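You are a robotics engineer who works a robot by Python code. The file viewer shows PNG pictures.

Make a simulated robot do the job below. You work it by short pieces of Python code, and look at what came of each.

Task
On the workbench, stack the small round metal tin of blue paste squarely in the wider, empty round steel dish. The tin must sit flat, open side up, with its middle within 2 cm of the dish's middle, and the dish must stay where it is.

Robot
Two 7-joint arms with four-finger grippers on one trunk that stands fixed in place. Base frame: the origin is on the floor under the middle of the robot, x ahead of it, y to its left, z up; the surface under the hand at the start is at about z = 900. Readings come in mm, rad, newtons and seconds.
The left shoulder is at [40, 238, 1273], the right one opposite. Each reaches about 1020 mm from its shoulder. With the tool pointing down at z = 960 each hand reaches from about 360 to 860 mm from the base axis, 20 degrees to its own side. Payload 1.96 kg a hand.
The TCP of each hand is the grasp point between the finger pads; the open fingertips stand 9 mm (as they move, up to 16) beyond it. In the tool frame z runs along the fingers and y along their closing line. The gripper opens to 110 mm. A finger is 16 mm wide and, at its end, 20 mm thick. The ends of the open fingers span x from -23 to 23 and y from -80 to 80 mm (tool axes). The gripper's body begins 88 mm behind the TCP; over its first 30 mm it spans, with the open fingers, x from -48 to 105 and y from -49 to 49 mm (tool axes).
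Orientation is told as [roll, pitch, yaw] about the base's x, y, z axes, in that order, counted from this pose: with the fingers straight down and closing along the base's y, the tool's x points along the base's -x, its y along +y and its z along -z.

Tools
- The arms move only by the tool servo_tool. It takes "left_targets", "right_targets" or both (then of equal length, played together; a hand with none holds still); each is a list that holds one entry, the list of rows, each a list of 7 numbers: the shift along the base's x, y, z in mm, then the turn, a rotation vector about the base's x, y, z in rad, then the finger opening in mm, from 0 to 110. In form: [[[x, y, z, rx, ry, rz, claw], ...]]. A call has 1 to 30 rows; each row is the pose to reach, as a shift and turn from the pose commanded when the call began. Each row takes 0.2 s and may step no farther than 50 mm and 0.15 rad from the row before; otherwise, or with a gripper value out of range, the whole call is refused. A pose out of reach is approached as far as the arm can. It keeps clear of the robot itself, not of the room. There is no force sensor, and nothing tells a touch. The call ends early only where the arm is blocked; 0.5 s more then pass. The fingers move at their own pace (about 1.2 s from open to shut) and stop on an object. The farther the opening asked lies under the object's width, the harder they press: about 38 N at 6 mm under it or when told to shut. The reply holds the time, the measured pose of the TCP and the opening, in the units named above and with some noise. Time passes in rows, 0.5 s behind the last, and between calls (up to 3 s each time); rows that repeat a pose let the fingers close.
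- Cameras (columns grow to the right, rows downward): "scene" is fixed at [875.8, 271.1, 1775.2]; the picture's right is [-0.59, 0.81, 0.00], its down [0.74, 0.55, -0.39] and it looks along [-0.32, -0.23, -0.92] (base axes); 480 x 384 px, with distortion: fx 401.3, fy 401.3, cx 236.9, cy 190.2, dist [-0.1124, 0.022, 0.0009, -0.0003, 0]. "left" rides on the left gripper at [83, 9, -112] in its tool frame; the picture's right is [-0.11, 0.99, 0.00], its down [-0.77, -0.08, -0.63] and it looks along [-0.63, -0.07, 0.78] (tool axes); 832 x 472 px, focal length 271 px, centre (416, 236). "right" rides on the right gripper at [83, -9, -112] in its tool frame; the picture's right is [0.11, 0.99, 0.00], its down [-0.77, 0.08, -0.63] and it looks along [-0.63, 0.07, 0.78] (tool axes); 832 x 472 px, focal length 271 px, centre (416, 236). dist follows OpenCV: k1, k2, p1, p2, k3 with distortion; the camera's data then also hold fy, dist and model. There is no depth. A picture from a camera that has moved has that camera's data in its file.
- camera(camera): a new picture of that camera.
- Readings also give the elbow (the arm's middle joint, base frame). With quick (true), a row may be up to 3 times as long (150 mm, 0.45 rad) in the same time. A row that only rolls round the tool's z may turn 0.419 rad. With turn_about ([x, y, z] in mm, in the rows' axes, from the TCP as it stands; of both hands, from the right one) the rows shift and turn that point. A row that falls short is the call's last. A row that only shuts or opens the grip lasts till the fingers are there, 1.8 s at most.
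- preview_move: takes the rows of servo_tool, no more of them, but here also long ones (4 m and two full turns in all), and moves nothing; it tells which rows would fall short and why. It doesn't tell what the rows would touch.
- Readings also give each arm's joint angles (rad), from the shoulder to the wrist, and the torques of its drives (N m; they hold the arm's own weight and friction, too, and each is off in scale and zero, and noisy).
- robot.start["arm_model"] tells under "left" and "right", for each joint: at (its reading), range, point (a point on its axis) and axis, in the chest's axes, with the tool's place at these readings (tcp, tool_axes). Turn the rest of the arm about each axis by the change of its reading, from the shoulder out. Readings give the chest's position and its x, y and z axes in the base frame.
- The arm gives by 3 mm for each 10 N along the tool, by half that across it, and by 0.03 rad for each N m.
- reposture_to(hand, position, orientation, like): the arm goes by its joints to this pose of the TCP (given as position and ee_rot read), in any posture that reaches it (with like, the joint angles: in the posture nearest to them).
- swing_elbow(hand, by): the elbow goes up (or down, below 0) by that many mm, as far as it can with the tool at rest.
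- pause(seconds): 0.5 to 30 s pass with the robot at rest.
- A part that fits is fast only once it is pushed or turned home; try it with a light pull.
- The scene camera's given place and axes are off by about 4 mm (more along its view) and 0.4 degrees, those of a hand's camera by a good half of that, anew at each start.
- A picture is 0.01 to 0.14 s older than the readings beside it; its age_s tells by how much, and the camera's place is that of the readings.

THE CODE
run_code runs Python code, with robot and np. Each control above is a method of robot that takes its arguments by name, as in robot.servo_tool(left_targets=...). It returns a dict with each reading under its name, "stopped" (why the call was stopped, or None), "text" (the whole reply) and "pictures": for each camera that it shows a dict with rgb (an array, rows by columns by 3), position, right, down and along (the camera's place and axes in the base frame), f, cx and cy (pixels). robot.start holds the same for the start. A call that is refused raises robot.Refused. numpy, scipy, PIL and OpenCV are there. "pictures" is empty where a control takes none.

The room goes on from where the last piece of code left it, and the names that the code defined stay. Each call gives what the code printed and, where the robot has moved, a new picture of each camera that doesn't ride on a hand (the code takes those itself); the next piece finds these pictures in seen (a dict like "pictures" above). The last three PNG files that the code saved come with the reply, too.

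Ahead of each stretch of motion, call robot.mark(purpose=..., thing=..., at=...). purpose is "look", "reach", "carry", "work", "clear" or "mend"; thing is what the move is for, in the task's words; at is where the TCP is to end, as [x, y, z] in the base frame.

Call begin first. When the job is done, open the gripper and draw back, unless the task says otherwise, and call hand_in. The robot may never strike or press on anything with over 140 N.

Request:
begin()

```text
The code runs in /workdir/runs/start0.
time: 0.0
left_position: [474.4, 232.1, 1143.9]
left_ee_rot: [0.0, 0.001, 0.144]
left_opening: 109.9
left_joint angles: [1.806, 0.855, -1.587, 2.133, -2.007, 1.988, -2.37]
left_joint torques: [24.37, -5.65, 13.74, -2.34, -0.08, 0.06, 0.38]
left_elbow: [345.8, 551.0, 1346.8]
right_position: [428.7, -123.7, 1115.8]
right_ee_rot: [0.001, 0.002, 0.137]
right_opening: 110.0
right_joint angles: [1.576, 0.606, -1.354, 2.239, -2.182, 2.161, -2.386]
right_joint torques: [24.84, 0.49, 9.13, -2.38, -0.13, -0.08, 0.02]
right_elbow: [425.1, -463.9, 1280.6]
chest position: [0.2, 0.7, 1273.7]
chest axes: [[1.0, 0.0, 0.0], [0.0, 1.0, 0.0], [0.0, 0.0, 1.0]]
at 0 s; pictures: scene
```

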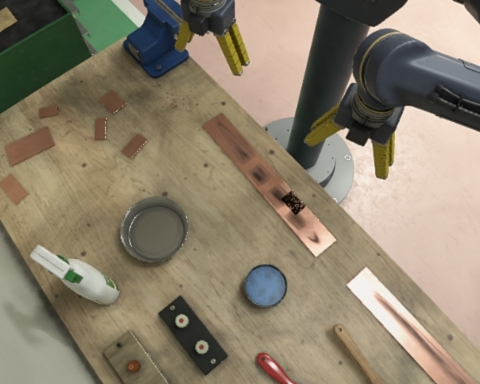

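```python
from PIL import Image
import cv2, json
print(robot.start.keys())
for k,v in robot.start.items():
    if k not in('pictures','text'): print(k,v)
P={}
for c in ['scene','left','right']:
    r=robot.camera(camera=c)
    p=r['pictures'][c]; P[c]=p
    print(c,{k:v for k,v in p.items() if k!='rgb'})
    im=Image.fromarray(p['rgb'])
    s=3 if c=='scene' else 2
    im.resize((im.width*s,im.height*s),Image.BICUBIC).save(f'{c}0.png')
```

```text
dict_keys(['stopped', 'text', 'time', 'left_position', 'left_ee_rot', 'left_opening', 'left_joint angles', 'left_joint torques', 'left_elbow', 'right_position', 'right_ee_rot', 'right_opening', 'right_joint angles', 'right_joint torques', 'right_elbow', 'chest position', 'chest axes', 'pictures', 'arm_model'])
stopped None
time 0.0
left_position [474.4, 232.1, 1143.9]
left_ee_rot [0.0, 0.001, 0.144]
left_opening 109.9
left_joint angles [1.806, 0.855, -1.587, 2.133, -2.007, 1.988, -2.37]
left_joint torques [24.37, -5.65, 13.74, -2.34, -0.08, 0.06, 0.38]
left_elbow [345.8, 551.0, 1346.8]
right_position [428.7, -123.7, 1115.8]
right_ee_rot [0.001, 0.002, 0.137]
right_opening 110.0
right_joint angles [1.576, 0.606, -1.354, 2.239, -2.182, 2.161, -2.386]
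right_joint torques [24.84, 0.49, 9.13, -2.38, -0.13, -0.08, 0.02]
right_elbow [425.1, -463.9, 1280.6]
chest position [0.2, 0.7, 1273.7]
chest axes [[1.0, 0.0, 0.0], [0.0, 1.0, 0.0], [0.0, 0.0, 1.0]]
arm_model {'left': {'at': [1.80676, 0.85521, -1.58633, 2.13367, -2.0073, 1.98776, -2.36946], 'range': [[-1.15192, 2.96706], [-0.40143, 2.56563], [-2.56563, 2.56563], [0.03491, 2.51327], [-2.86234, 2.86234], [-2.86234, 2.86234], [-3.00197, 3.00197]], 'point': [[40.0, 161.1, 0.0], [40.0, 238.3, 0.0], [124.7, 338.5, 20.4], [346.6, 550.6, 73.2], [408.6, 454.9, 86.4], [474.8, 231.3, 99.1], [474.8, 231.2, 44.1]], 'axis': [[0.0, -1.0, 0.0], [-0.2338, 0.0, 0.9723], [-0.6378, -0.7548, -0.1534], [0.2224, 0.0102, -0.9749], [-0.2833, 0.9575, -0.0546], [0.509, 0.7014, 0.4989], [0.0006, 0.0014, 1.0]], 'slides': [False, False, False, False, False, False, False], 'tcp': [474.7, 231.0, -128.7], 'tool_axes': [[-0.9896, -0.1437, 0.0008], [-0.1437, 0.9896, -0.0013], [-0.0006, -0.0014, -1.0]]}, 'right': {'at': [1.57586, 0.60528, -1.35455, 2.23926, -2.18166, 2.16002, -2.38569], 'range': [[-1.15192, 2.96706], [-0.40143, 2.56563], [-2.56563, 2.56563], [0.03491, 2.51327], [-2.86234, 2.86234], [-2.86234, 2.86234], [-3.00197, 3.00197]], 'point': [[40.0, -161.1, 0.0], [40.0, -238.3, 0.0], [149.2, -313.8, 0.6], [422.3, -463.5, 9.0], [446.8, -353.8, 32.1], [429.4, -124.2, 71.3], [429.3, -124.1, 16.3]], 'axis': [[0.0, -1.0, 0.0], [0.0051, 0.0, -1.0], [0.8224, -0.569, 0.0042], [-0.127, -0.1764, 0.9761], [-0.0745, 0.983, 0.168], [-0.6758, 0.5428, -0.4987], [-0.0011, 0.0014, -1.0]], 'slides': [False, False, False, False, False, False, False], 'tcp': [429.1, -123.9, -156.6], 'tool_axes': [[-0.9905, -0.1379, 0.0009], [-0.1379, 0.9905, 0.0015], [-0.0011, 0.0014, -1.0]]}}
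scene {'position': array([ 875.8,  271.1, 1775.2]), 'right': array([-0.5933,  0.805 ,  0.    ]), 'down': array([ 0.7407,  0.5459, -0.3915]), 'along': array([-0.3152, -0.2323, -0.9202]), 'f': 401.3, 'cx': 236.9, 'cy': 190.2, 'fy': 401.3, 'dist': array([-0.1124,  0.022 ,  0.0009, -0.0003,  0.    ]), 'model': 'radial', 'age_s': 0.079}
left {'position': array([ 390.1,  227.4, 1257.1]), 'right': array([-0.0356,  0.9994, -0.001 ]), 'down': array([0.7764, 0.0283, 0.6296]), 'along': array([ 0.6293,  0.0215, -0.7768]), 'f': 271.0, 'cx': 416.0, 'cy': 236.0, 'age_s': 0.073}
right {'position': array([ 349.2, -143.4, 1228.6]), 'right': array([-0.2422,  0.9702,  0.0016]), 'down': array([0.7542, 0.1873, 0.6293]), 'along': array([ 0.6103,  0.1536, -0.7771]), 'f': 271.0, 'cx': 416.0, 'cy': 236.0, 'age_s': 0.064}
at 0 s; pictures: scene0.png, left0.png, right0.png
```

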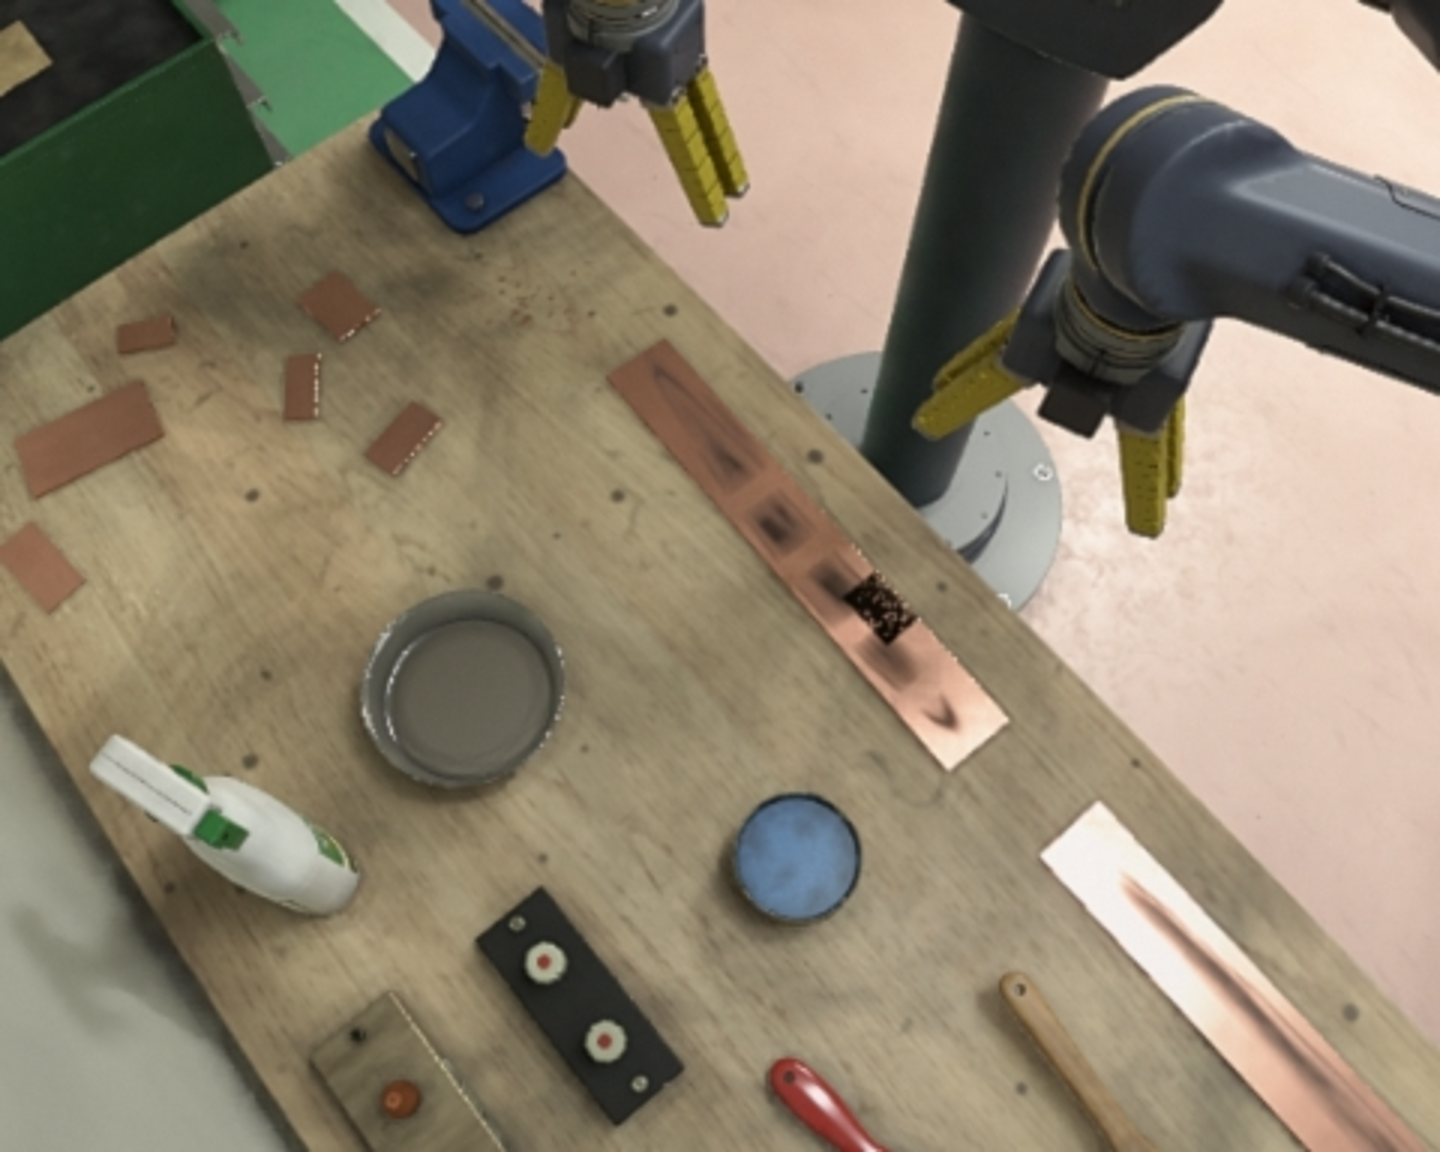

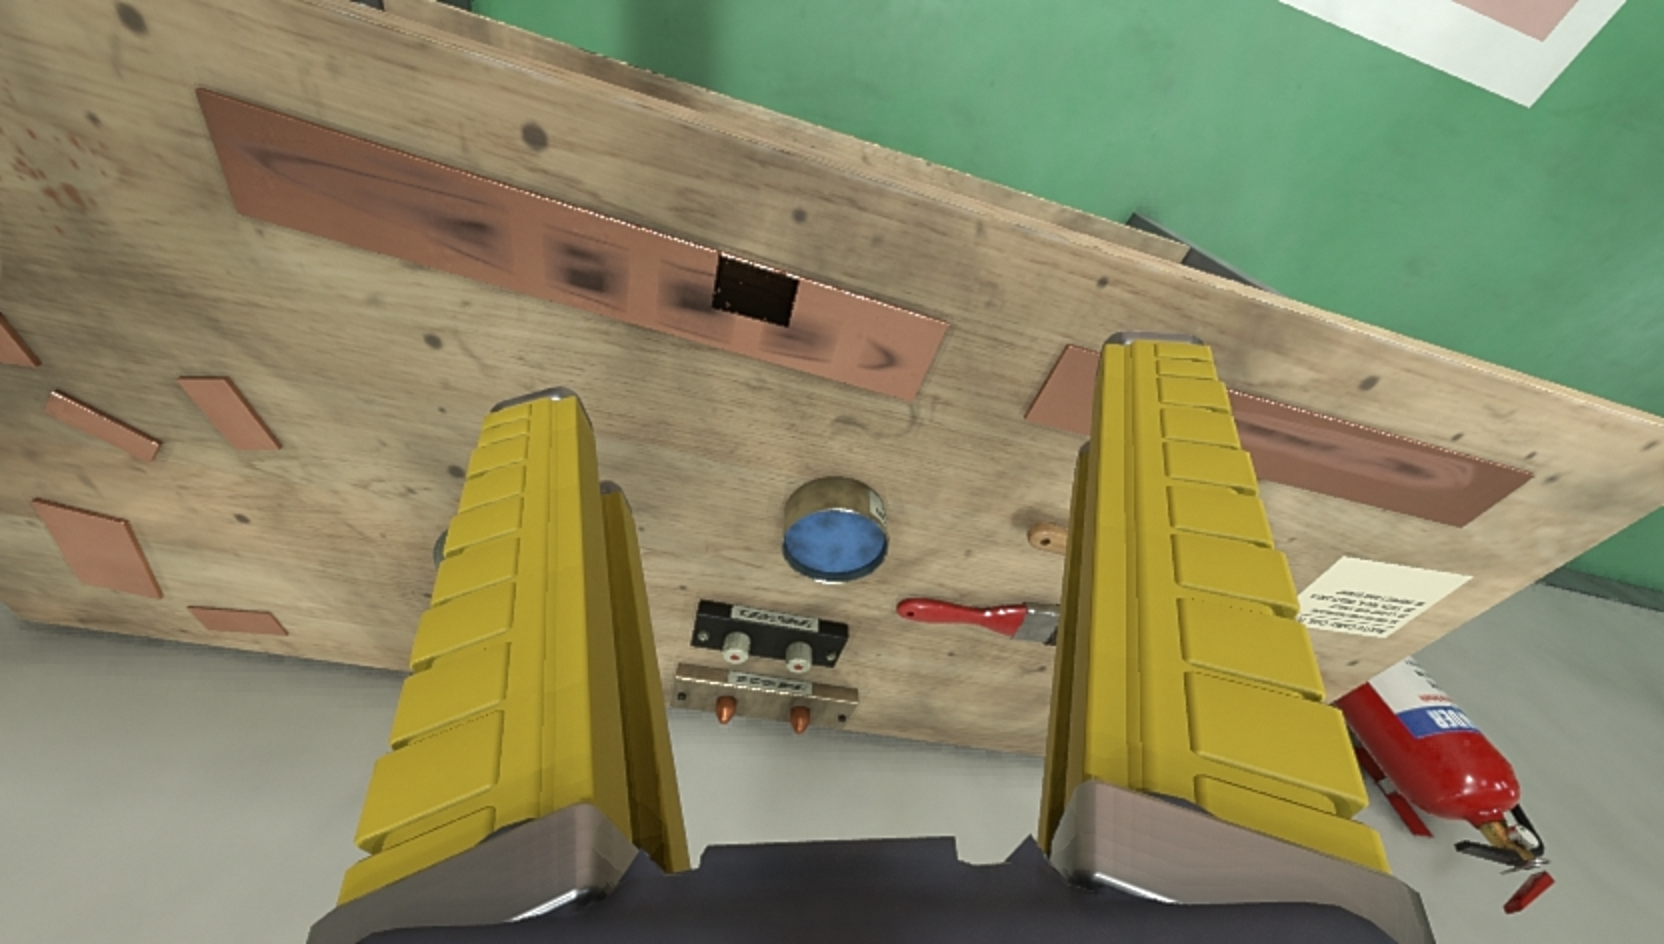

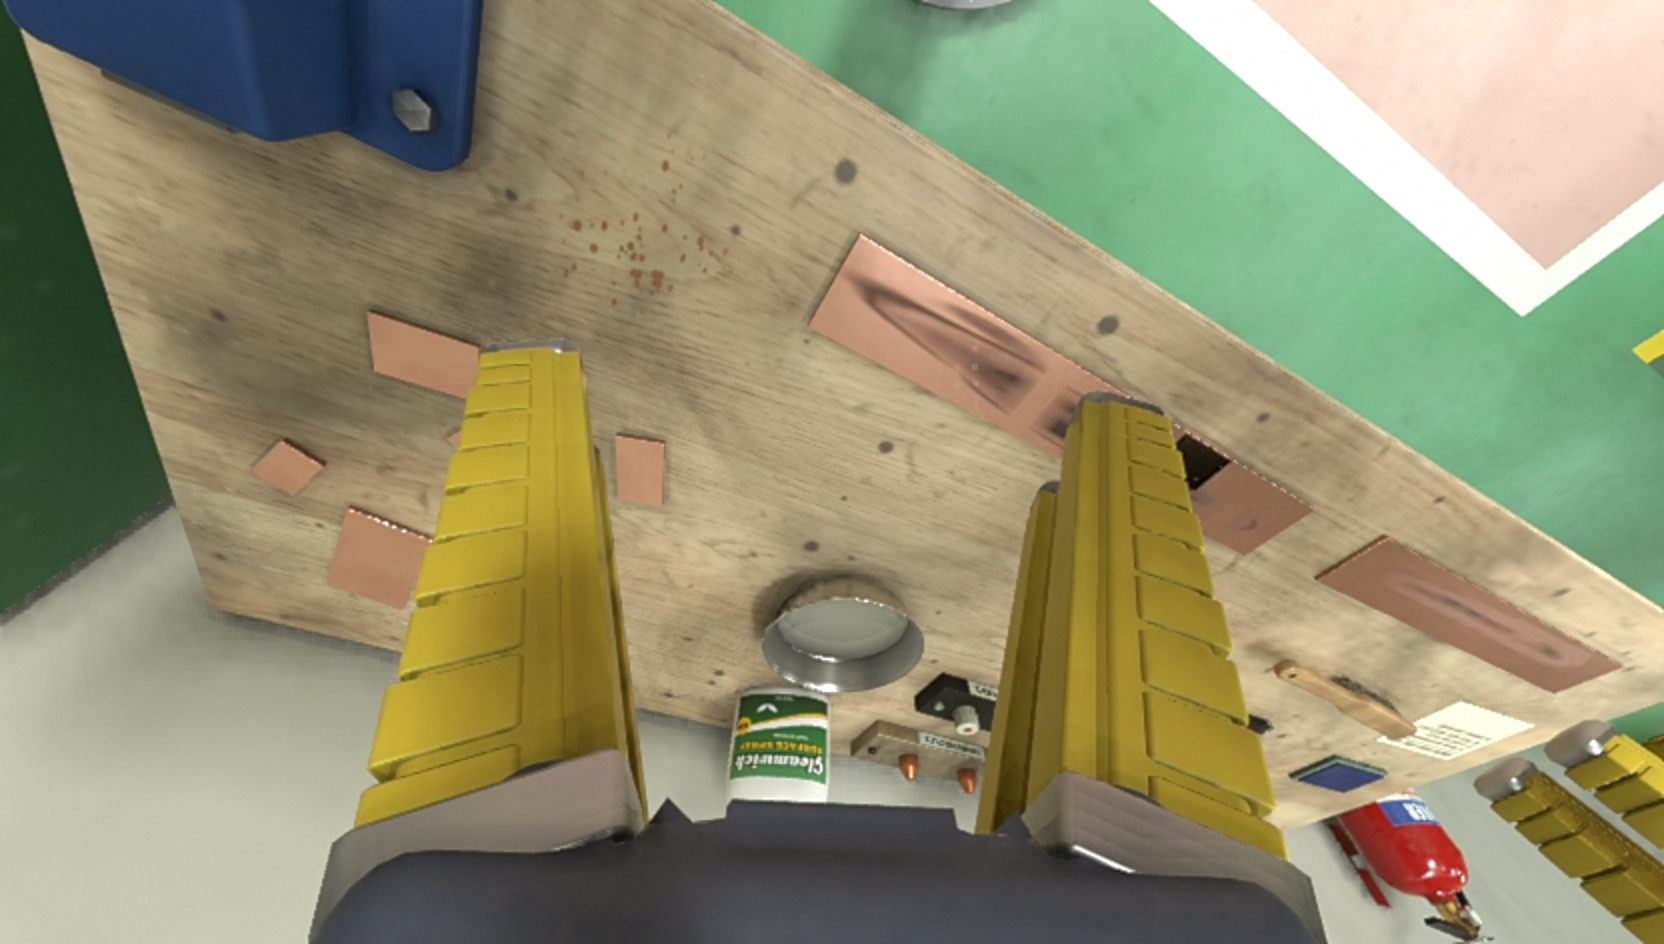

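```python
def ray(p,u,v):
    if 'dist' in p:
        K=np.array([[p['f'],0,p['cx']],[0,p.get('fy',p['f']),p['cy']],[0,0,1]])
        x,y=cv2.undistortPoints(np.array([[[u,v]]],float),K,np.array(p['dist']))[0,0]
    else: x,y=(u-p['cx'])/p['f'],(v-p['cy'])/p['f']
    d=x*p['right']+y*p['down']+p['along']; return d/np.linalg.norm(d)
def proj(p,X):
    X=np.atleast_2d(X)-p['position']
    z=X@p['along']; x=X@p['right']/z; y=X@p['down']/z
    if 'dist' in p:
        k1,k2,p1,p2,k3=p['dist']; r2=x*x+y*y; f=1+k1*r2+k2*r2**2+k3*r2**3
        x,y=x*f+2*p1*x*y+p2*(r2+2*x*x), y*f+p1*(r2+2*y*y)+2*p2*x*y
    return np.stack([p['cx']+p['f']*x,p['cy']+p.get('fy',p['f'])*y],1)
def onz(p,u,v,z):
    d=ray(p,u,v); return p['position']+d*(z-p['position'][2])/d[2]
def tri(obs):
    A=np.zeros((3,3));b=np.zeros(3)
    for p,u,v in obs:
        d=ray(p,u,v);M=np.eye(3)-np.outer(d,d);A+=M;b+=M@p['position']
    X=np.linalg.solve(A,b)
    return X,[np.round(proj(p,X)[0]-[u,v],1) for p,u,v in obs]
S=lambda u,v:(P['scene'],(u+.5)/3-.5,(v+.5)/3-.5)
L=lambda u,v:(P['left'],(u+.5)/2-.5,(v+.5)/2-.5)
R=lambda u,v:(P['right'],(u+.5)/2-.5,(v+.5)/2-.5)
for o in [[S(815,457),L(535,136),R(1107,325)],[S(617,495),L(432,341),R(885,447)],[S(494,582),L(456,471),R(811,546)],[S(669,310),L(132,18),R(846,171)],[S(1135,763),L(1102,282),R(1439,499)],[S(1007,720),L(949,324),R(1312,509)],[S(950,770),L(913,401),R(1245,553)],[S(1018,989),L(1046,541),R(1283,668)],[S(544,961),L(735,656),R(966,729)]]:
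    print(tri(o))
def crop(p,box,s,name):
    im=Image.fromarray(p['rgb']).crop(box); im.resize((im.width*s,im.height*s),Image.BICUBIC).save(name)
crop(P['scene'],(110,185,300,320),7,'a.png')
crop(P['left'],(380,225,460,305),10,'b.png')
crop(P['right'],(370,275,475,360),10,'c.png')
```

```text
(array([443.7012247 ,  60.13314526, 902.67690074]), [array([0.6, 0.3]), array([-0.9,  3. ]), array([ 0.6, -2. ])])
(array([568.87826557, -48.51939323, 905.20601417]), [array([0.5, 0.3]), array([-0.7,  1.2]), array([-0.3, -0.8])])
(array([686.26865212, -78.76328801, 905.19585686]), [array([0.7, 0.5]), array([-0.8,  0.6]), array([-0.5, -0.3])])
(array([ 399.83099785, -123.39231428,  905.24224527]), [array([0.8, 0.2]), array([0.8, 4.1]), array([-0.5, -2.7])])
(array([512.36467823, 402.60896775, 903.31530979]), [array([2. , 0.3]), array([-4.3,  1.6]), array([ 1. , -0.4])])
(array([543.38138574, 306.63854508, 906.70075196]), [array([1.9, 0.8]), array([-4. ,  1.5]), array([ 1.1, -0.8])])
(array([602.31309439, 290.94477967, 907.35287338]), [array([1.2, 0.9]), array([-2.7, -0. ]), array([0.7, 0.1])])
(array([712.77659849, 409.77223702, 937.96709608]), [array([1.6, 1.6]), array([-4.8, -1.6]), array([2.7, 1.4])])
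(array([885.46921744, 141.80778917, 946.02678536]), [array([0.8, 1.2]), array([-1.8, -0.2]), array([0.4, 0.2])])
at 0 s; pictures: a.png, b.png, c.png
```

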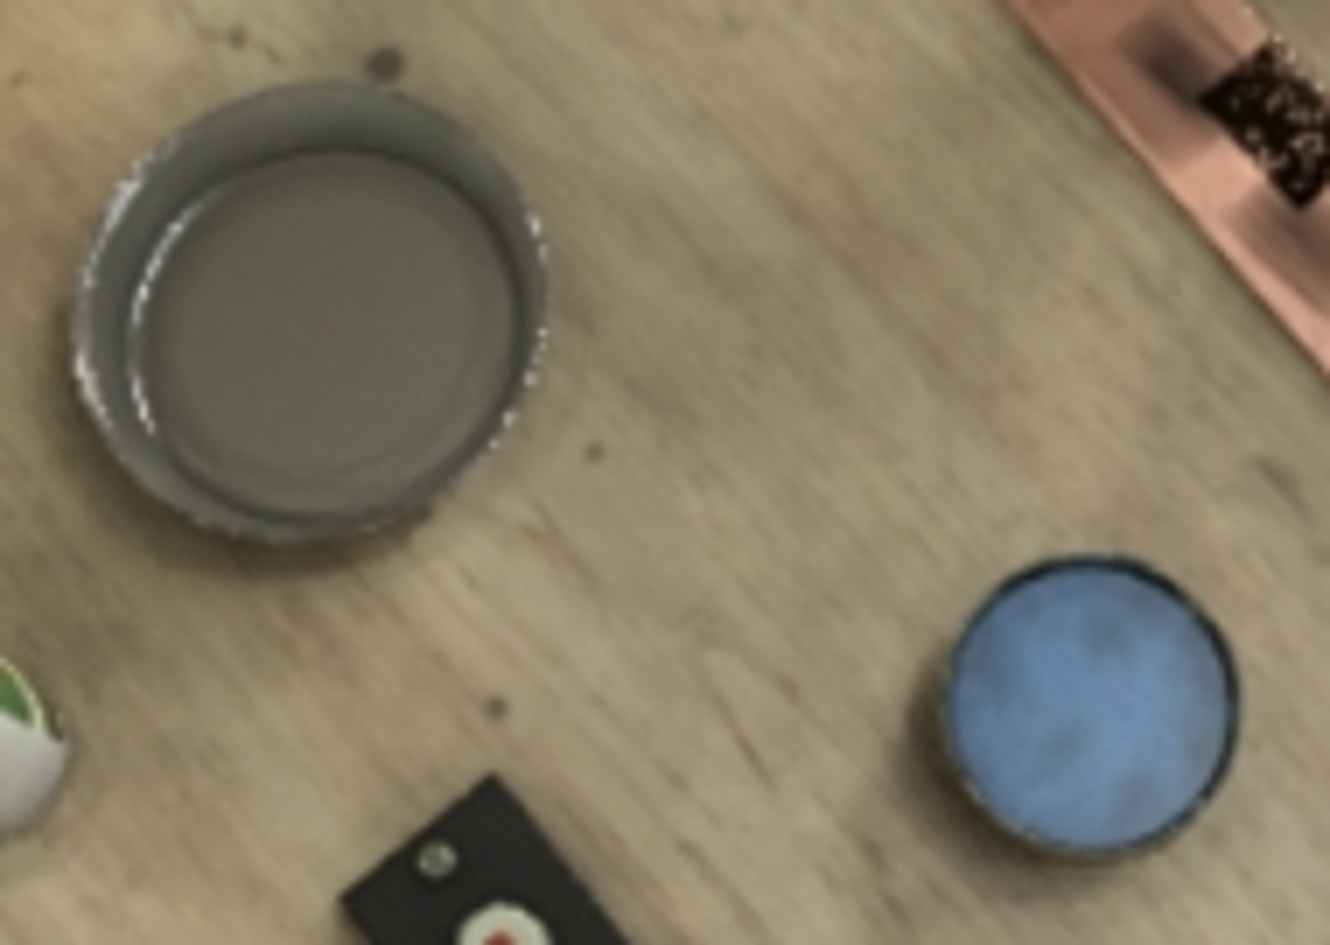

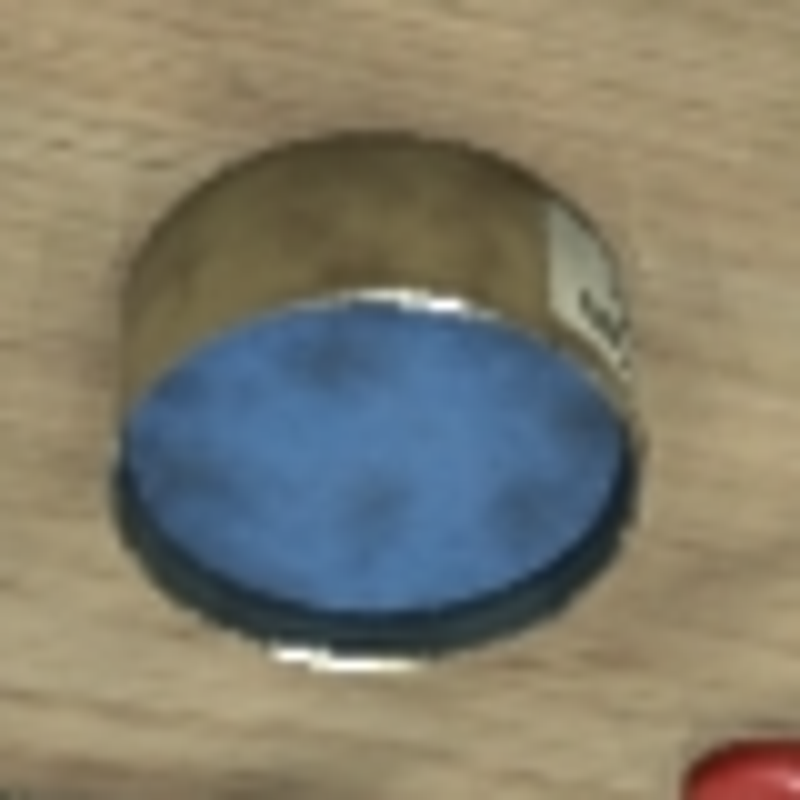

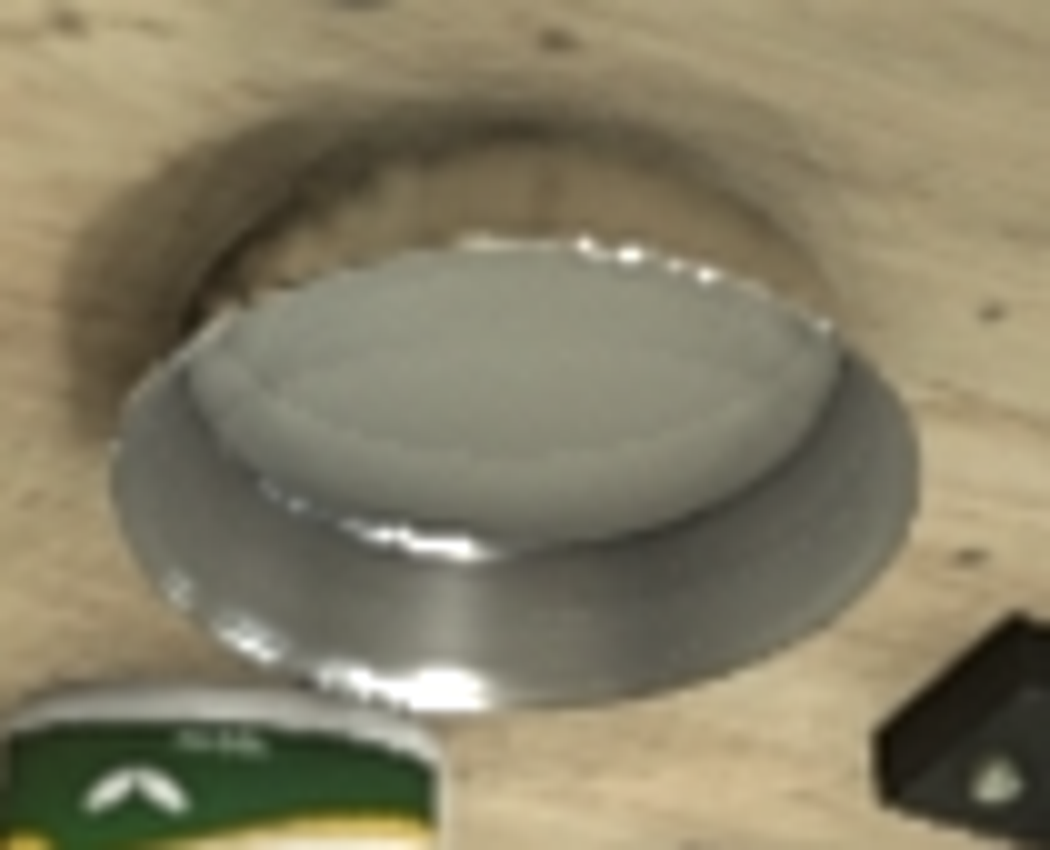

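```python
from scipy.optimize import least_squares
from scipy.spatial.transform import Rotation as Rot
def cp(box,s,pts): return np.array([[box[0]+(u+.5)/s-.5,box[1]+(v+.5)/s-.5] for u,v in pts])
dish_s=cp((110,185),7,[(330,80),(200,122),(125,188),(85,275),(76,350),(105,435),(200,523),(290,543),(400,522),(500,440),(543,340),(537,225),(470,130)])
dish_r=cp((370,275),10,[(480,240),(630,252),(710,272),(825,323),(900,400),(920,470),(880,575),(760,663),(600,708),(450,712),(320,685),(225,640),(160,585),(110,470),(135,395),(230,315),(350,270)])
tin_s=cp((110,185),7,[(1090,553),(1000,585),(955,650),(945,715),(970,785),(1030,840),(1100,856),(1170,835),(1220,775),(1240,700),(1220,625),(1160,570)])
tin_l=cp((380,225),10,[(380,292),(450,302),(550,340),(620,405),(640,470),(610,555),(520,630),(400,665),(300,658),(200,615),(130,545),(112,480),(135,405),(200,345),(290,305)])
tin_lb=cp((380,225),10,[(370,131),(280,146),(200,185),(140,250),(460,146),(550,195),(605,255)])
dishf_s=cp((110,185),7,[(330,148),(230,178),(180,225),(140,295),(135,370),(160,445),(230,505),(310,520),(400,500),(480,430),(518,330),(500,235),(430,170)])
dishf_r=cp((370,275),10,[(190,380),(230,455),(330,520),(500,555),(650,535),(770,470),(835,385)])
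feat=[[S(815,457),L(535,136),R(1107,325)],[S(617,495),L(432,341),R(885,447)],[S(494,582),L(456,471),R(811,546)],[S(669,310),L(132,18),R(846,171)],[S(1135,763),L(1102,282),R(1439,499)],[S(942,586),L(799,215),R(1263,417)],[S(556,536),L(442,410),R(844,498)],[S(252,495),L(242,519)],[S(1350,1012),L(1369,383),R(1561,593)],[S(266,675),R(686,639)]]
def adj(p,d):
    q=dict(p);Rm=Rot.from_rotvec(d[3:]).as_matrix()
    q['position']=p['position']+d[:3]
    for k in('right','down','along'): q[k]=Rm@p[k]
    return q
def circ_res(p,pts,c,r):
    t=np.linspace(0,2*np.pi,1441)
    uv=proj(p,np.stack([c[0]+r*np.cos(t),c[1]+r*np.sin(t),c[2]+0*t],1))
    out=[]
    for q in pts:
        i=np.argmin(((uv[:-1]-q)**2).sum(1)); e=uv[i+1]-uv[i]; e/=np.linalg.norm(e); w=q-uv[i]
        out.append(e[0]*w[1]-e[1]*w[0])
    return np.array(out)
names=['scene','left','right']
def nm(p): return [n for n in names if P[n] is p][0]
def res(x):
    C={n:adj(P[n],x[6*i:6*i+6]) for i,n in enumerate(names)}
    r=[x[0:3]/4,x[3:6]/.007,x[6:9]/2.5,x[9:12]/.006,x[12:15]/2.5,x[15:18]/.006]
    zt=x[18]
    for j,o in enumerate(feat):
        X=[x[29+2*j],x[30+2*j],zt]
        for p,u,v in o: r.append((proj(C[nm(p)],X)[0]-[u,v])/.5)
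    r+= [circ_res(C['scene'],tin_s,x[19:22],x[22])/.6,circ_res(C['left'],tin_l,x[19:22],x[22])/.6,circ_res(C['left'],tin_lb,[x[19],x[20],zt],x[22])/.6]
    r+= [circ_res(C['scene'],dish_s,x[23:26],x[26])/.6,circ_res(C['right'],dish_r,x[23:26],x[26])/.6]
    r+= [circ_res(C['scene'],dishf_s,[x[23],x[24],x[27]],x[28])/1,circ_res(C['right'],dishf_r,[x[23],x[24],x[27]],x[28])/1]
    return np.concatenate(r)
x0=np.r_[np.zeros(18),903,710,235,940,42,780,-20,940,75,910,60,np.concatenate([tri(o)[0][:2] for o in feat])]
s=least_squares(res,x0,x_scale='jac',loss='soft_l1')
x=s.x;np.set_printoptions(precision=4,suppress=True,linewidth=150)
print(x[:18].reshape(3,6));print('table',x[18],'tin',x[19:23],'dish',x[23:27],'floor',x[27:29]);print(np.round(s.fun,1))
print(np.sqrt(np.diag(np.linalg.inv(s.jac.T@s.jac)))[18:29])
C={n:adj(P[n],x[6*i:6*i+6]) for i,n in enumerate(names)}
print('bottle base',onz(C['scene'],*S(320,875)[1:],903))
for z in (1100,1150,1180): print('top',onz(C['scene'],*S(105,760)[1:],z),onz(C['scene'],*S(200,810)[1:],z))
print(tri([(C['scene'],*S(541,887)[1:]),(C['right'],*R(943,674)[1:])]))
```

```text
[[-0.908  -0.8174  5.1368  0.0089 -0.0011  0.0029]
 [ 2.8539 -1.2226 -3.7594  0.0015  0.0004  0.0015]
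 [-1.9441  1.7094  0.9025 -0.0003  0.0023  0.001 ]]
table 902.9932604940361 tin [725.0034 240.3631 942.1569  44.1171] dish [771.0081 -25.1695 943.5872  74.3066] floor [916.2147  62.2054]
[-0.2 -0.2  1.3  1.3 -0.2  0.4  1.1 -0.5 -1.5  0.3  0.1  0.3 -0.8  0.7  0.4 -0.   0.4  0.2 -0.1 -0.3 -0.4  0.5  0.7 -0.1 -0.1  0.3  0.3 -0.2 -0.3
 -0.3  0.5  0.2 -0.1  0.1 -0.2  0.   0.5  0.3 -0.   0.1 -0.1 -0.2  0.1 -0.2  0.1 -0.3 -0.2  0.7 -0.3  0.2  0.1 -0.1 -0.1 -0.1  0.3 -0.2  0.2 -0.2
 -0.3  0.3 -0.3  0.4 -0.  -0.5  0.6  0.1 -0.3 -0.1 -0.1 -0.2 -0.5 -0.5  0.6  0.1  0.3  0.  -0.4  0.   0.   0.6  0.8  0.5 -1.  -0.4  0.5  0.4  0.5
  0.   0.   0.2 -0.  -0.8 -0.3  0.7  0.5 -0.3 -0.5 -0.5 -0.5 -0.7 -0.1  0.7  0.5  0.3  0.4  0.1 -0.9 -0.4  1.1 -0.5 -0.4 -0.8 -0.  -0.3  0.4  0.5
  0.8  0.2 -0.4  0.1  0.5  0.8 -0.  -0.3 -0.  -0.2 -0.3 -0.3  0.1  0.4  0.6  0.2 -0.4 -0.8  0.1  0.5 -0.2 -0.8  0.3  0.4  0.   0.3  0.1  0.5  0.3
 -0.3 -0.4 -0.8 -0.3  0.5  0.2 -0.  -0.1 -0.2 -0.  -0.1 -0.6 -0. ]
[3.9573 3.2421 2.674  3.7791 0.4078 3.4042 2.7626 3.7723 0.6088 4.1749 0.8256]
bottle base [938.0131 -29.4415 903.    ]
top [ 954.303  -110.9511 1100.    ] [ 939.8317  -43.6064 1100.    ]
top [ 948.4669  -82.9331 1150.    ] [ 935.0591  -20.5377 1150.    ]
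top [ 944.9652  -66.1223 1180.    ] [ 932.1955   -6.6965 1180.    ]
(array([846.0007, 106.6167, 906.7776]), [array([0.9, 0.1]), array([-0.9,  0.3])])
at 0 s; pictures: none, as the robot has not moved
```

```python
def toolR(rpy):
    return Rot.from_euler('xyz',rpy).as_matrix()@np.diag([-1,1,-1.])
st=robot.start
Rl=toolR(st['left_ee_rot']); Tl=np.array(st['left_position'])
def fing(p,u,v,Rt,T,xp=23):
    o=Rt.T@(p['position']-T); d=Rt.T@ray(p,u,v); return o+d*(xp-o[0])/d[0]
for n,pts in dict(Lin=[(578,400),(595,440),(610,600),(628,800)],Lmid=[(555,400),(548,600),(540,815)],Lout=[(492,408),(445,545),(412,660),(358,845)],Rin=[(1103,348),(1095,450),(1088,600),(1083,780)],Rout=[(1210,345),(1255,480),(1298,610),(1368,800)],tips=[(560,387),(495,402),(1115,333),(1198,335)]).items():
    print(n,[np.round(fing(*L(*q),Rl,Tl),1) for q in pts])
crop(P['left'],(160,150,380,450),4,'a.png')
crop(P['scene'],(295,85,420,190),9,'b.png')
crop(P['right'],(725,345,832,440),10,'c.png')
```

```text
Lin [array([ 23. , -60.5,  -1.7]), array([ 23. , -49.9, -19.7]), array([ 23. , -32.4, -62.8]), array([ 23. , -21.3, -90.1])]
Lmid [array([ 23. , -66.7,  -0.6]), array([ 23. , -42.3, -62. ]), array([ 23. , -30.7, -91.2])]
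Lout [array([ 23. , -82.2,  -1.6]), array([ 23. , -66.8, -48.3]), array([ 23. , -58.3, -71. ]), array([ 23. , -50. , -93.4])]
Rin [array([23. , 61.7, -1.1]), array([ 23. ,  46.8, -37.2]), array([ 23. ,  34.5, -68.4]), array([ 23. ,  26.3, -90.1])]
Rout [array([23. , 83.1, -4.3]), array([ 23. ,  67.2, -48. ]), array([ 23. ,  58.5, -71.9]), array([ 23. ,  51.5, -92.9])]
tips [array([ 23. , -68.1,   5.8]), array([ 23. , -82.9,   1.3]), array([23. , 66.9,  5.5]), array([23. , 83.1,  0.7])]
at 0 s; pictures: a.png, b.png, c.png
```

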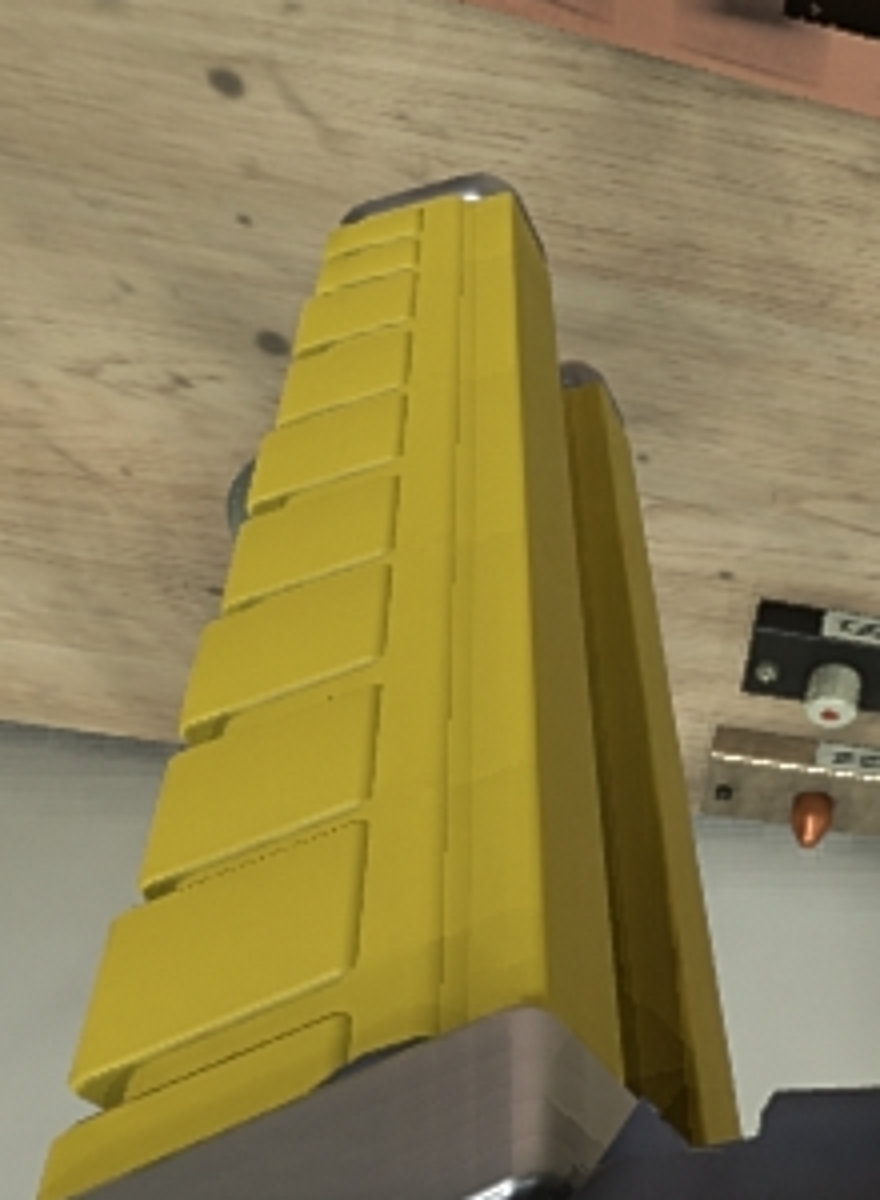

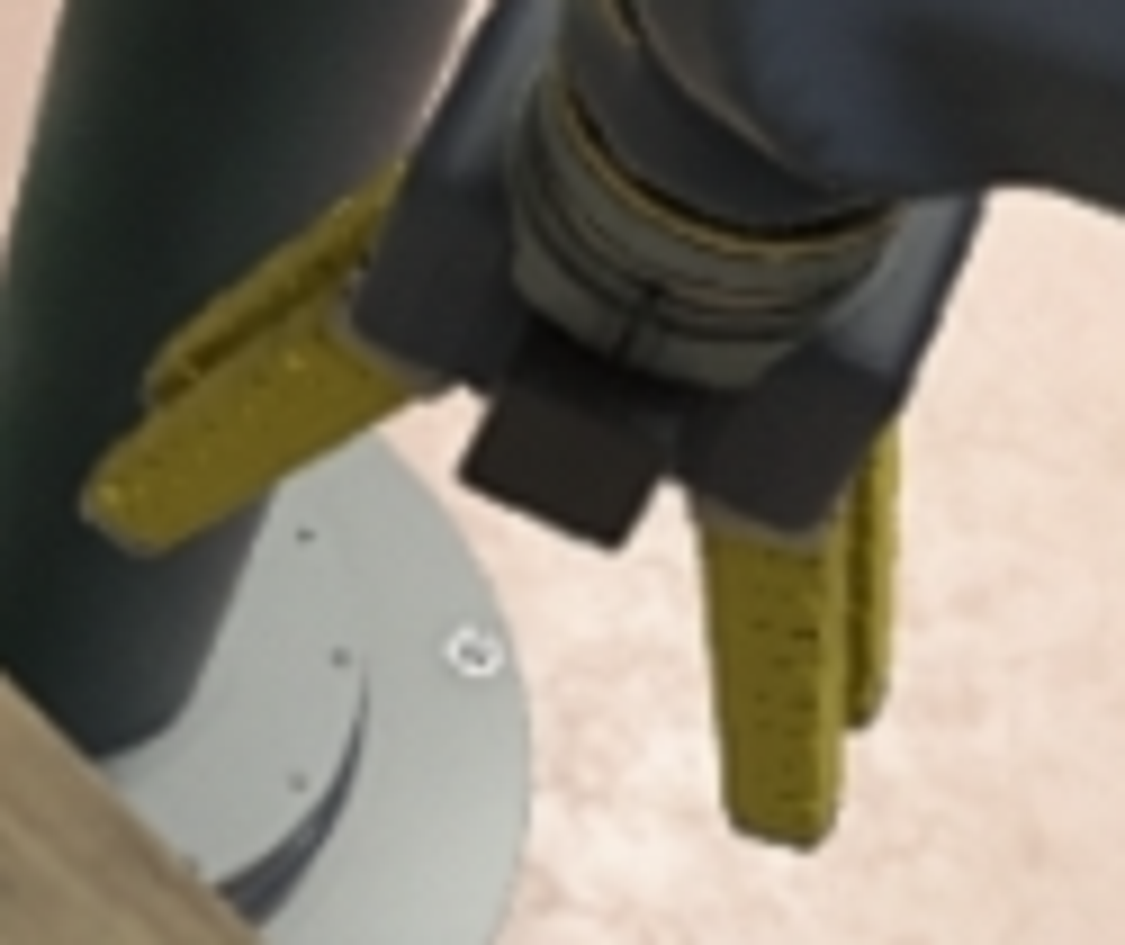

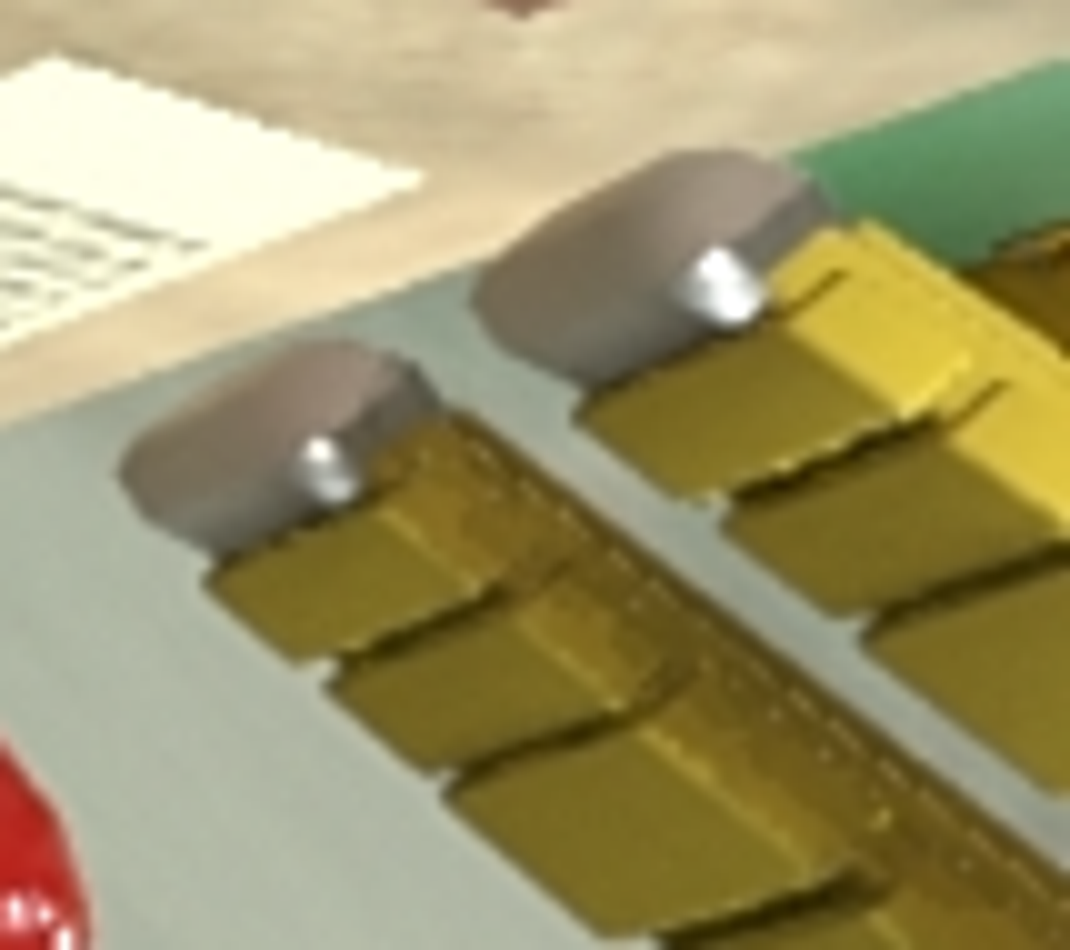

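```python
def Rgoal(yaw,lean): # lean>0: fingers point a little away from the robot
    return Rot.from_euler('xyz',[0,-lean,yaw])
R0=Rot.from_euler('xyz',st['left_ee_rot']); p0=np.array(st['left_position'])
def row(p,Rg,g,p0=p0,R0=R0): return list(map(float,np.r_[np.array(p)-p0,(Rg*R0.inv()).as_rotvec(),g]))
for lean in (0,0.03,0.06,0.1):
    rows=[row([725,240,1005],Rgoal(0,lean),110),row([725,240,946],Rgoal(0,lean),110),row([725,240,1010],Rgoal(0,lean),110),row([771,-25,1010],Rgoal(-.34,lean),110),row([771,-25,948],Rgoal(-.34,lean),110),row([778,-28,945],Rgoal(-.34,lean),110)]
    r=robot.preview_move(left_targets=[rows]); print(lean,r['text'])
print(toolR([0,-0.1,0]))
crop(P['right'],(230,150,620,450),4,'a.png')
crop(P['left'],(230,150,620,450),4,'b.png')
```

```text
0 left hand would fall short: row 4, 5, 6 (row 4: joint 7 at its end (1 is at the shoulder); short by 154.0 mm and 0.209 rad; no clear posture reaches the last pose from here; it does with the tool turned by [0.227, -0.471, 0.0] rad about the base axes)
0.03 left hand would fall short: row 4, 5, 6 (row 4: joint 7 at its end (1 is at the shoulder); short by 122.0 mm and 0.14 rad; another posture of the arm reaches the last pose)
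0.06 left hand would fall short: row 4, 5, 6 (row 4: joint 7 at its end (1 is at the shoulder); short by 95.0 mm and 0.105 rad; another posture of the arm reaches the last pose)
0.1 left hand would fall short: row 4, 5, 6 (row 4: joint 7 at its end (1 is at the shoulder); short by 62.0 mm and 0.07 rad; another posture of the arm reaches the last pose)
[[-0.995   0.      0.0998]
 [ 0.      1.      0.    ]
 [-0.0998  0.     -0.995 ]]
at 0 s; pictures: scene, a.png, b.png
```

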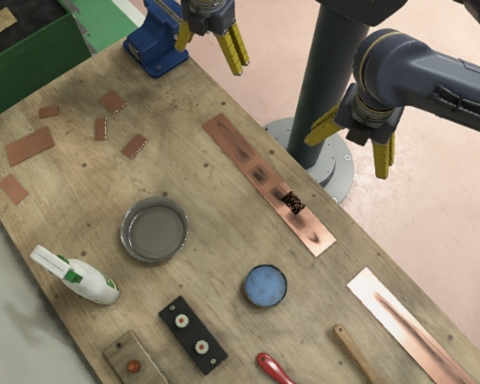

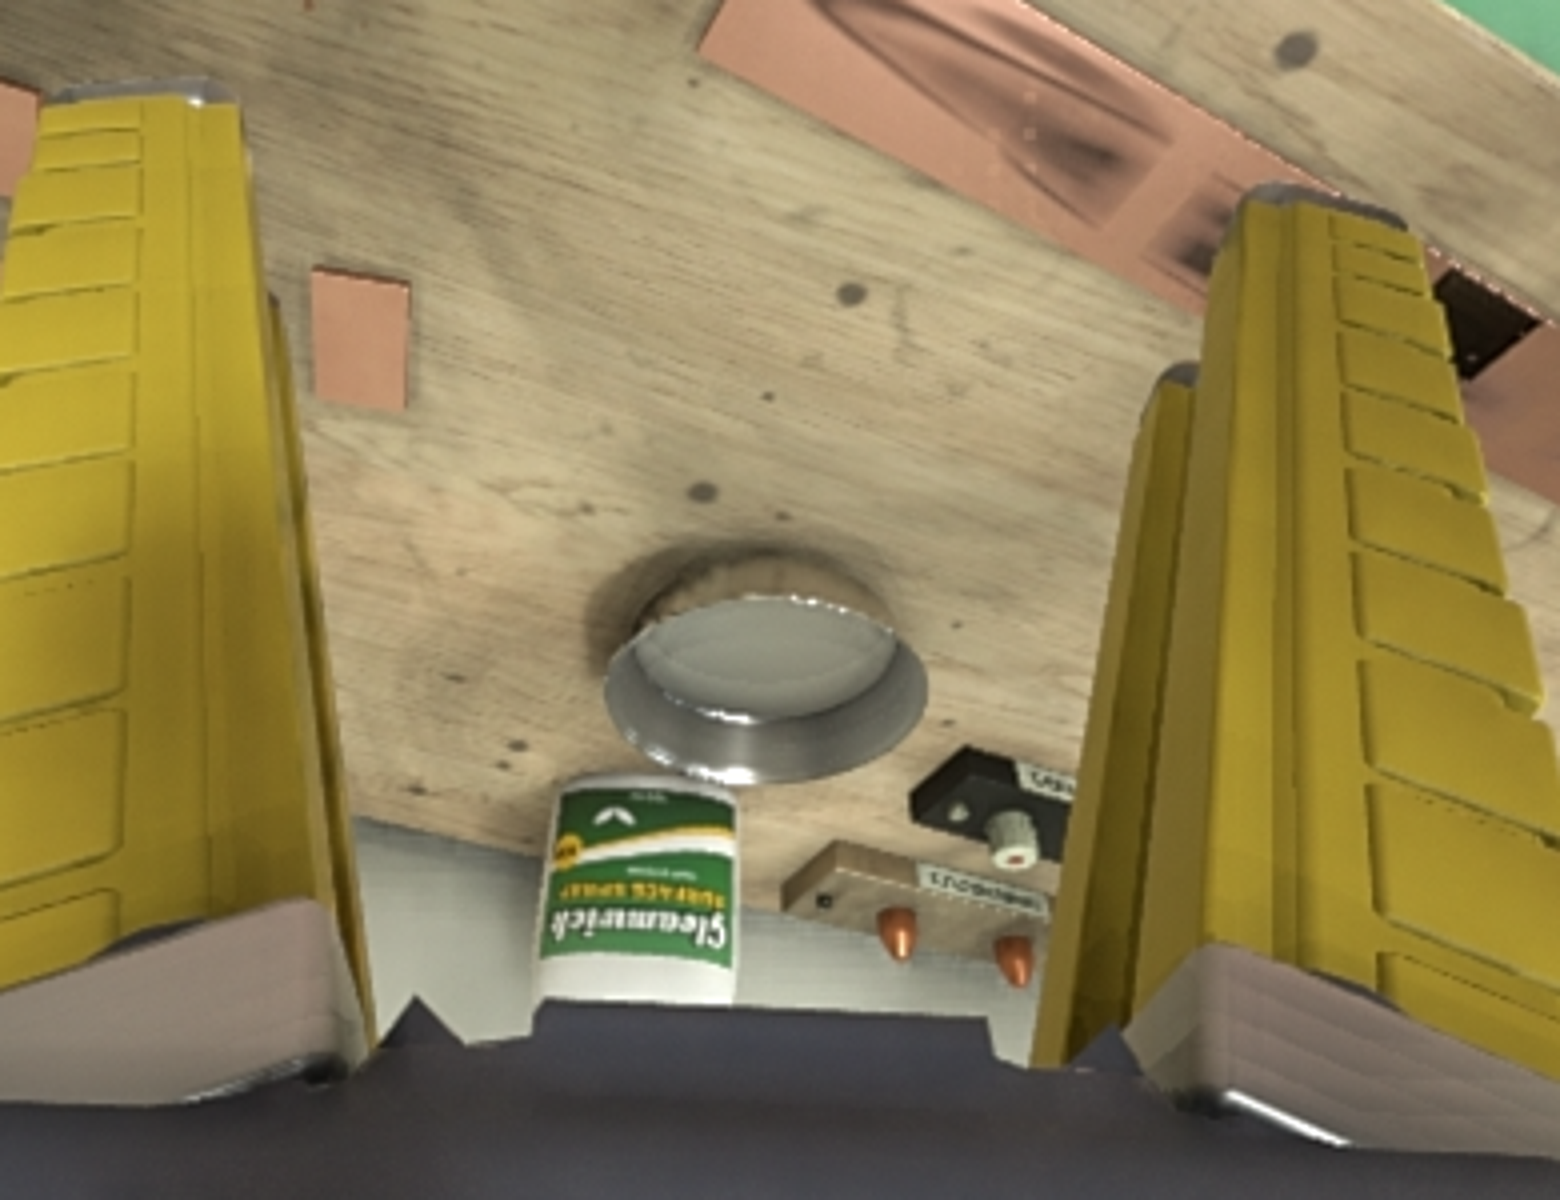

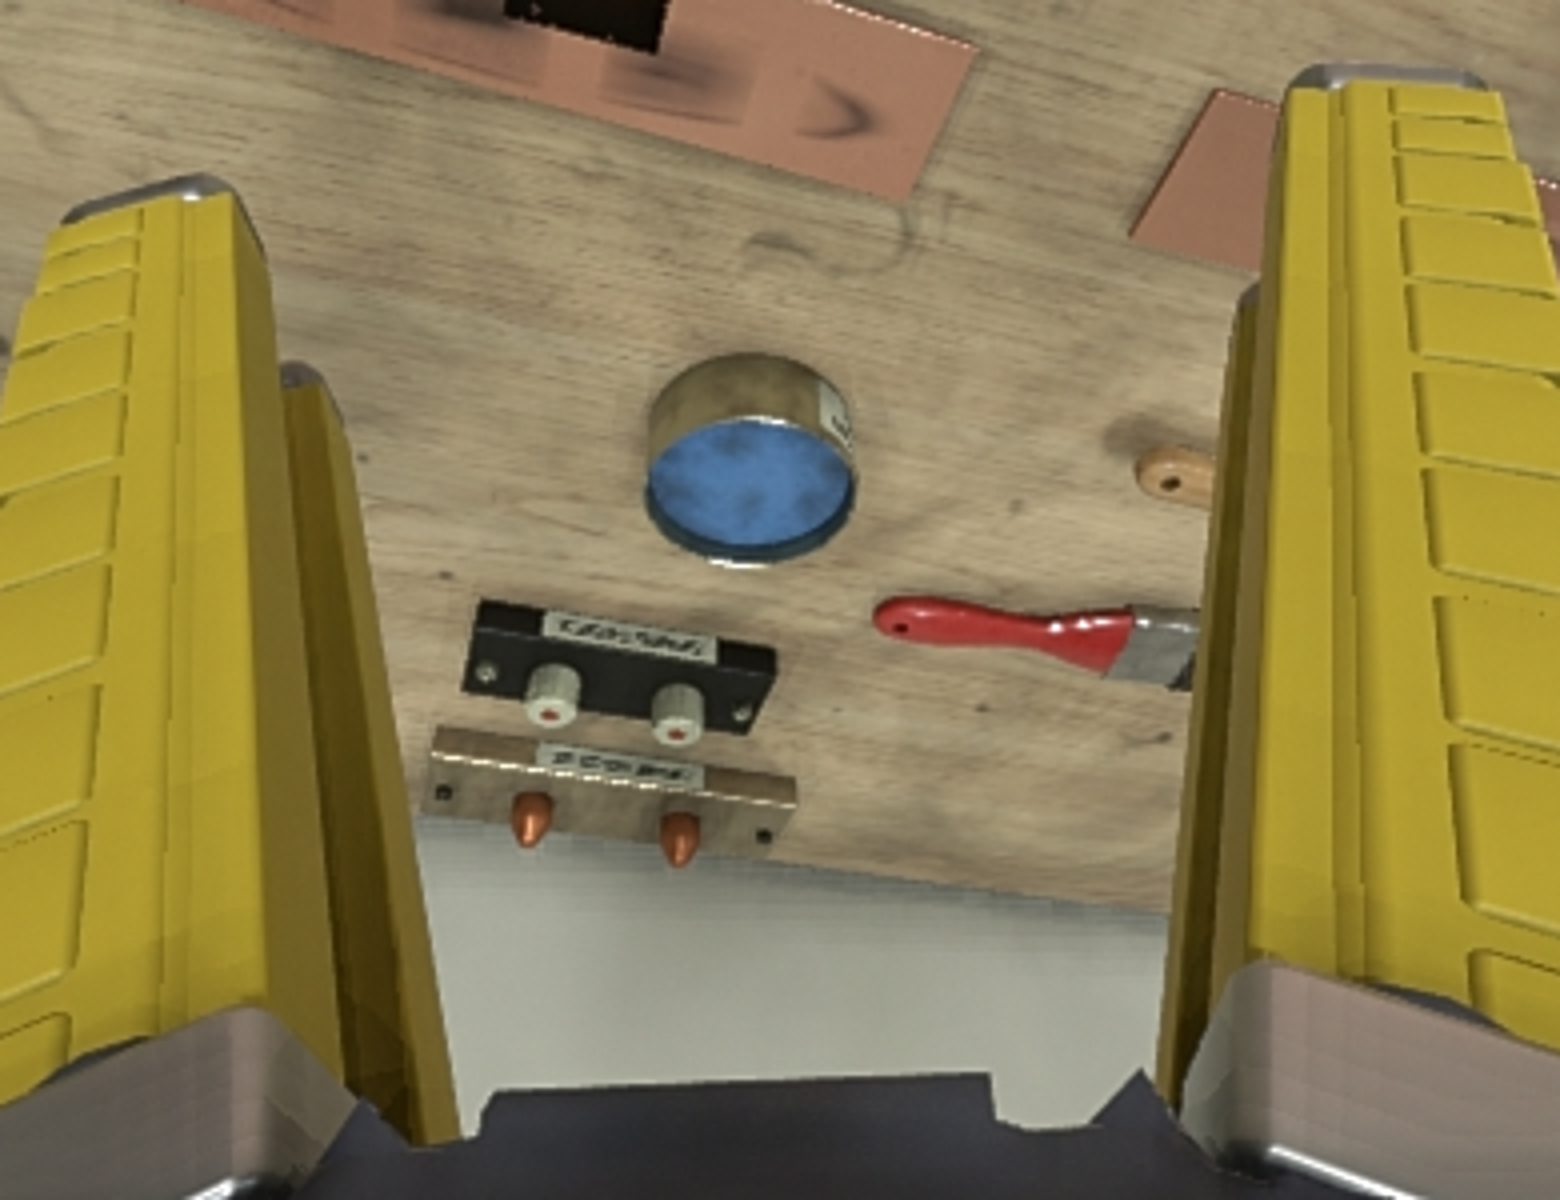

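```python
for yaw in (0.144,0.3,0.5,0.8):
  for lean in (0,0.03,0.06,0.1):
    rows=[row([725,240,1005],Rgoal(yaw,lean),110),row([725,240,946],Rgoal(yaw,lean),110),row([725,240,1010],Rgoal(yaw,lean),110),row([771,-25,1010],Rgoal(yaw,lean),110),row([771,-25,948],Rgoal(yaw,lean),110),row([778,-28,945],Rgoal(yaw,lean),110)]
    r=robot.preview_move(left_targets=[rows]); print(yaw,lean,r['text'])
print(r.keys())
```

```text
0.144 0 every row is in reach
0.144 0.03 every row is in reach
0.144 0.06 every row is in reach
0.144 0.1 every row is in reach
0.3 0 every row is in reach
0.3 0.03 every row is in reach
0.3 0.06 every row is in reach
0.3 0.1 every row is in reach
0.5 0 every row is in reach
0.5 0.03 every row is in reach
0.5 0.06 every row is in reach
0.5 0.1 every row is in reach
0.8 0 every row is in reach
0.8 0.03 every row is in reach
0.8 0.06 every row is in reach
0.8 0.1 every row is in reach
dict_keys(['stopped', 'text', 'every row is in reach', 'pictures'])
at 0 s; pictures: scene
```

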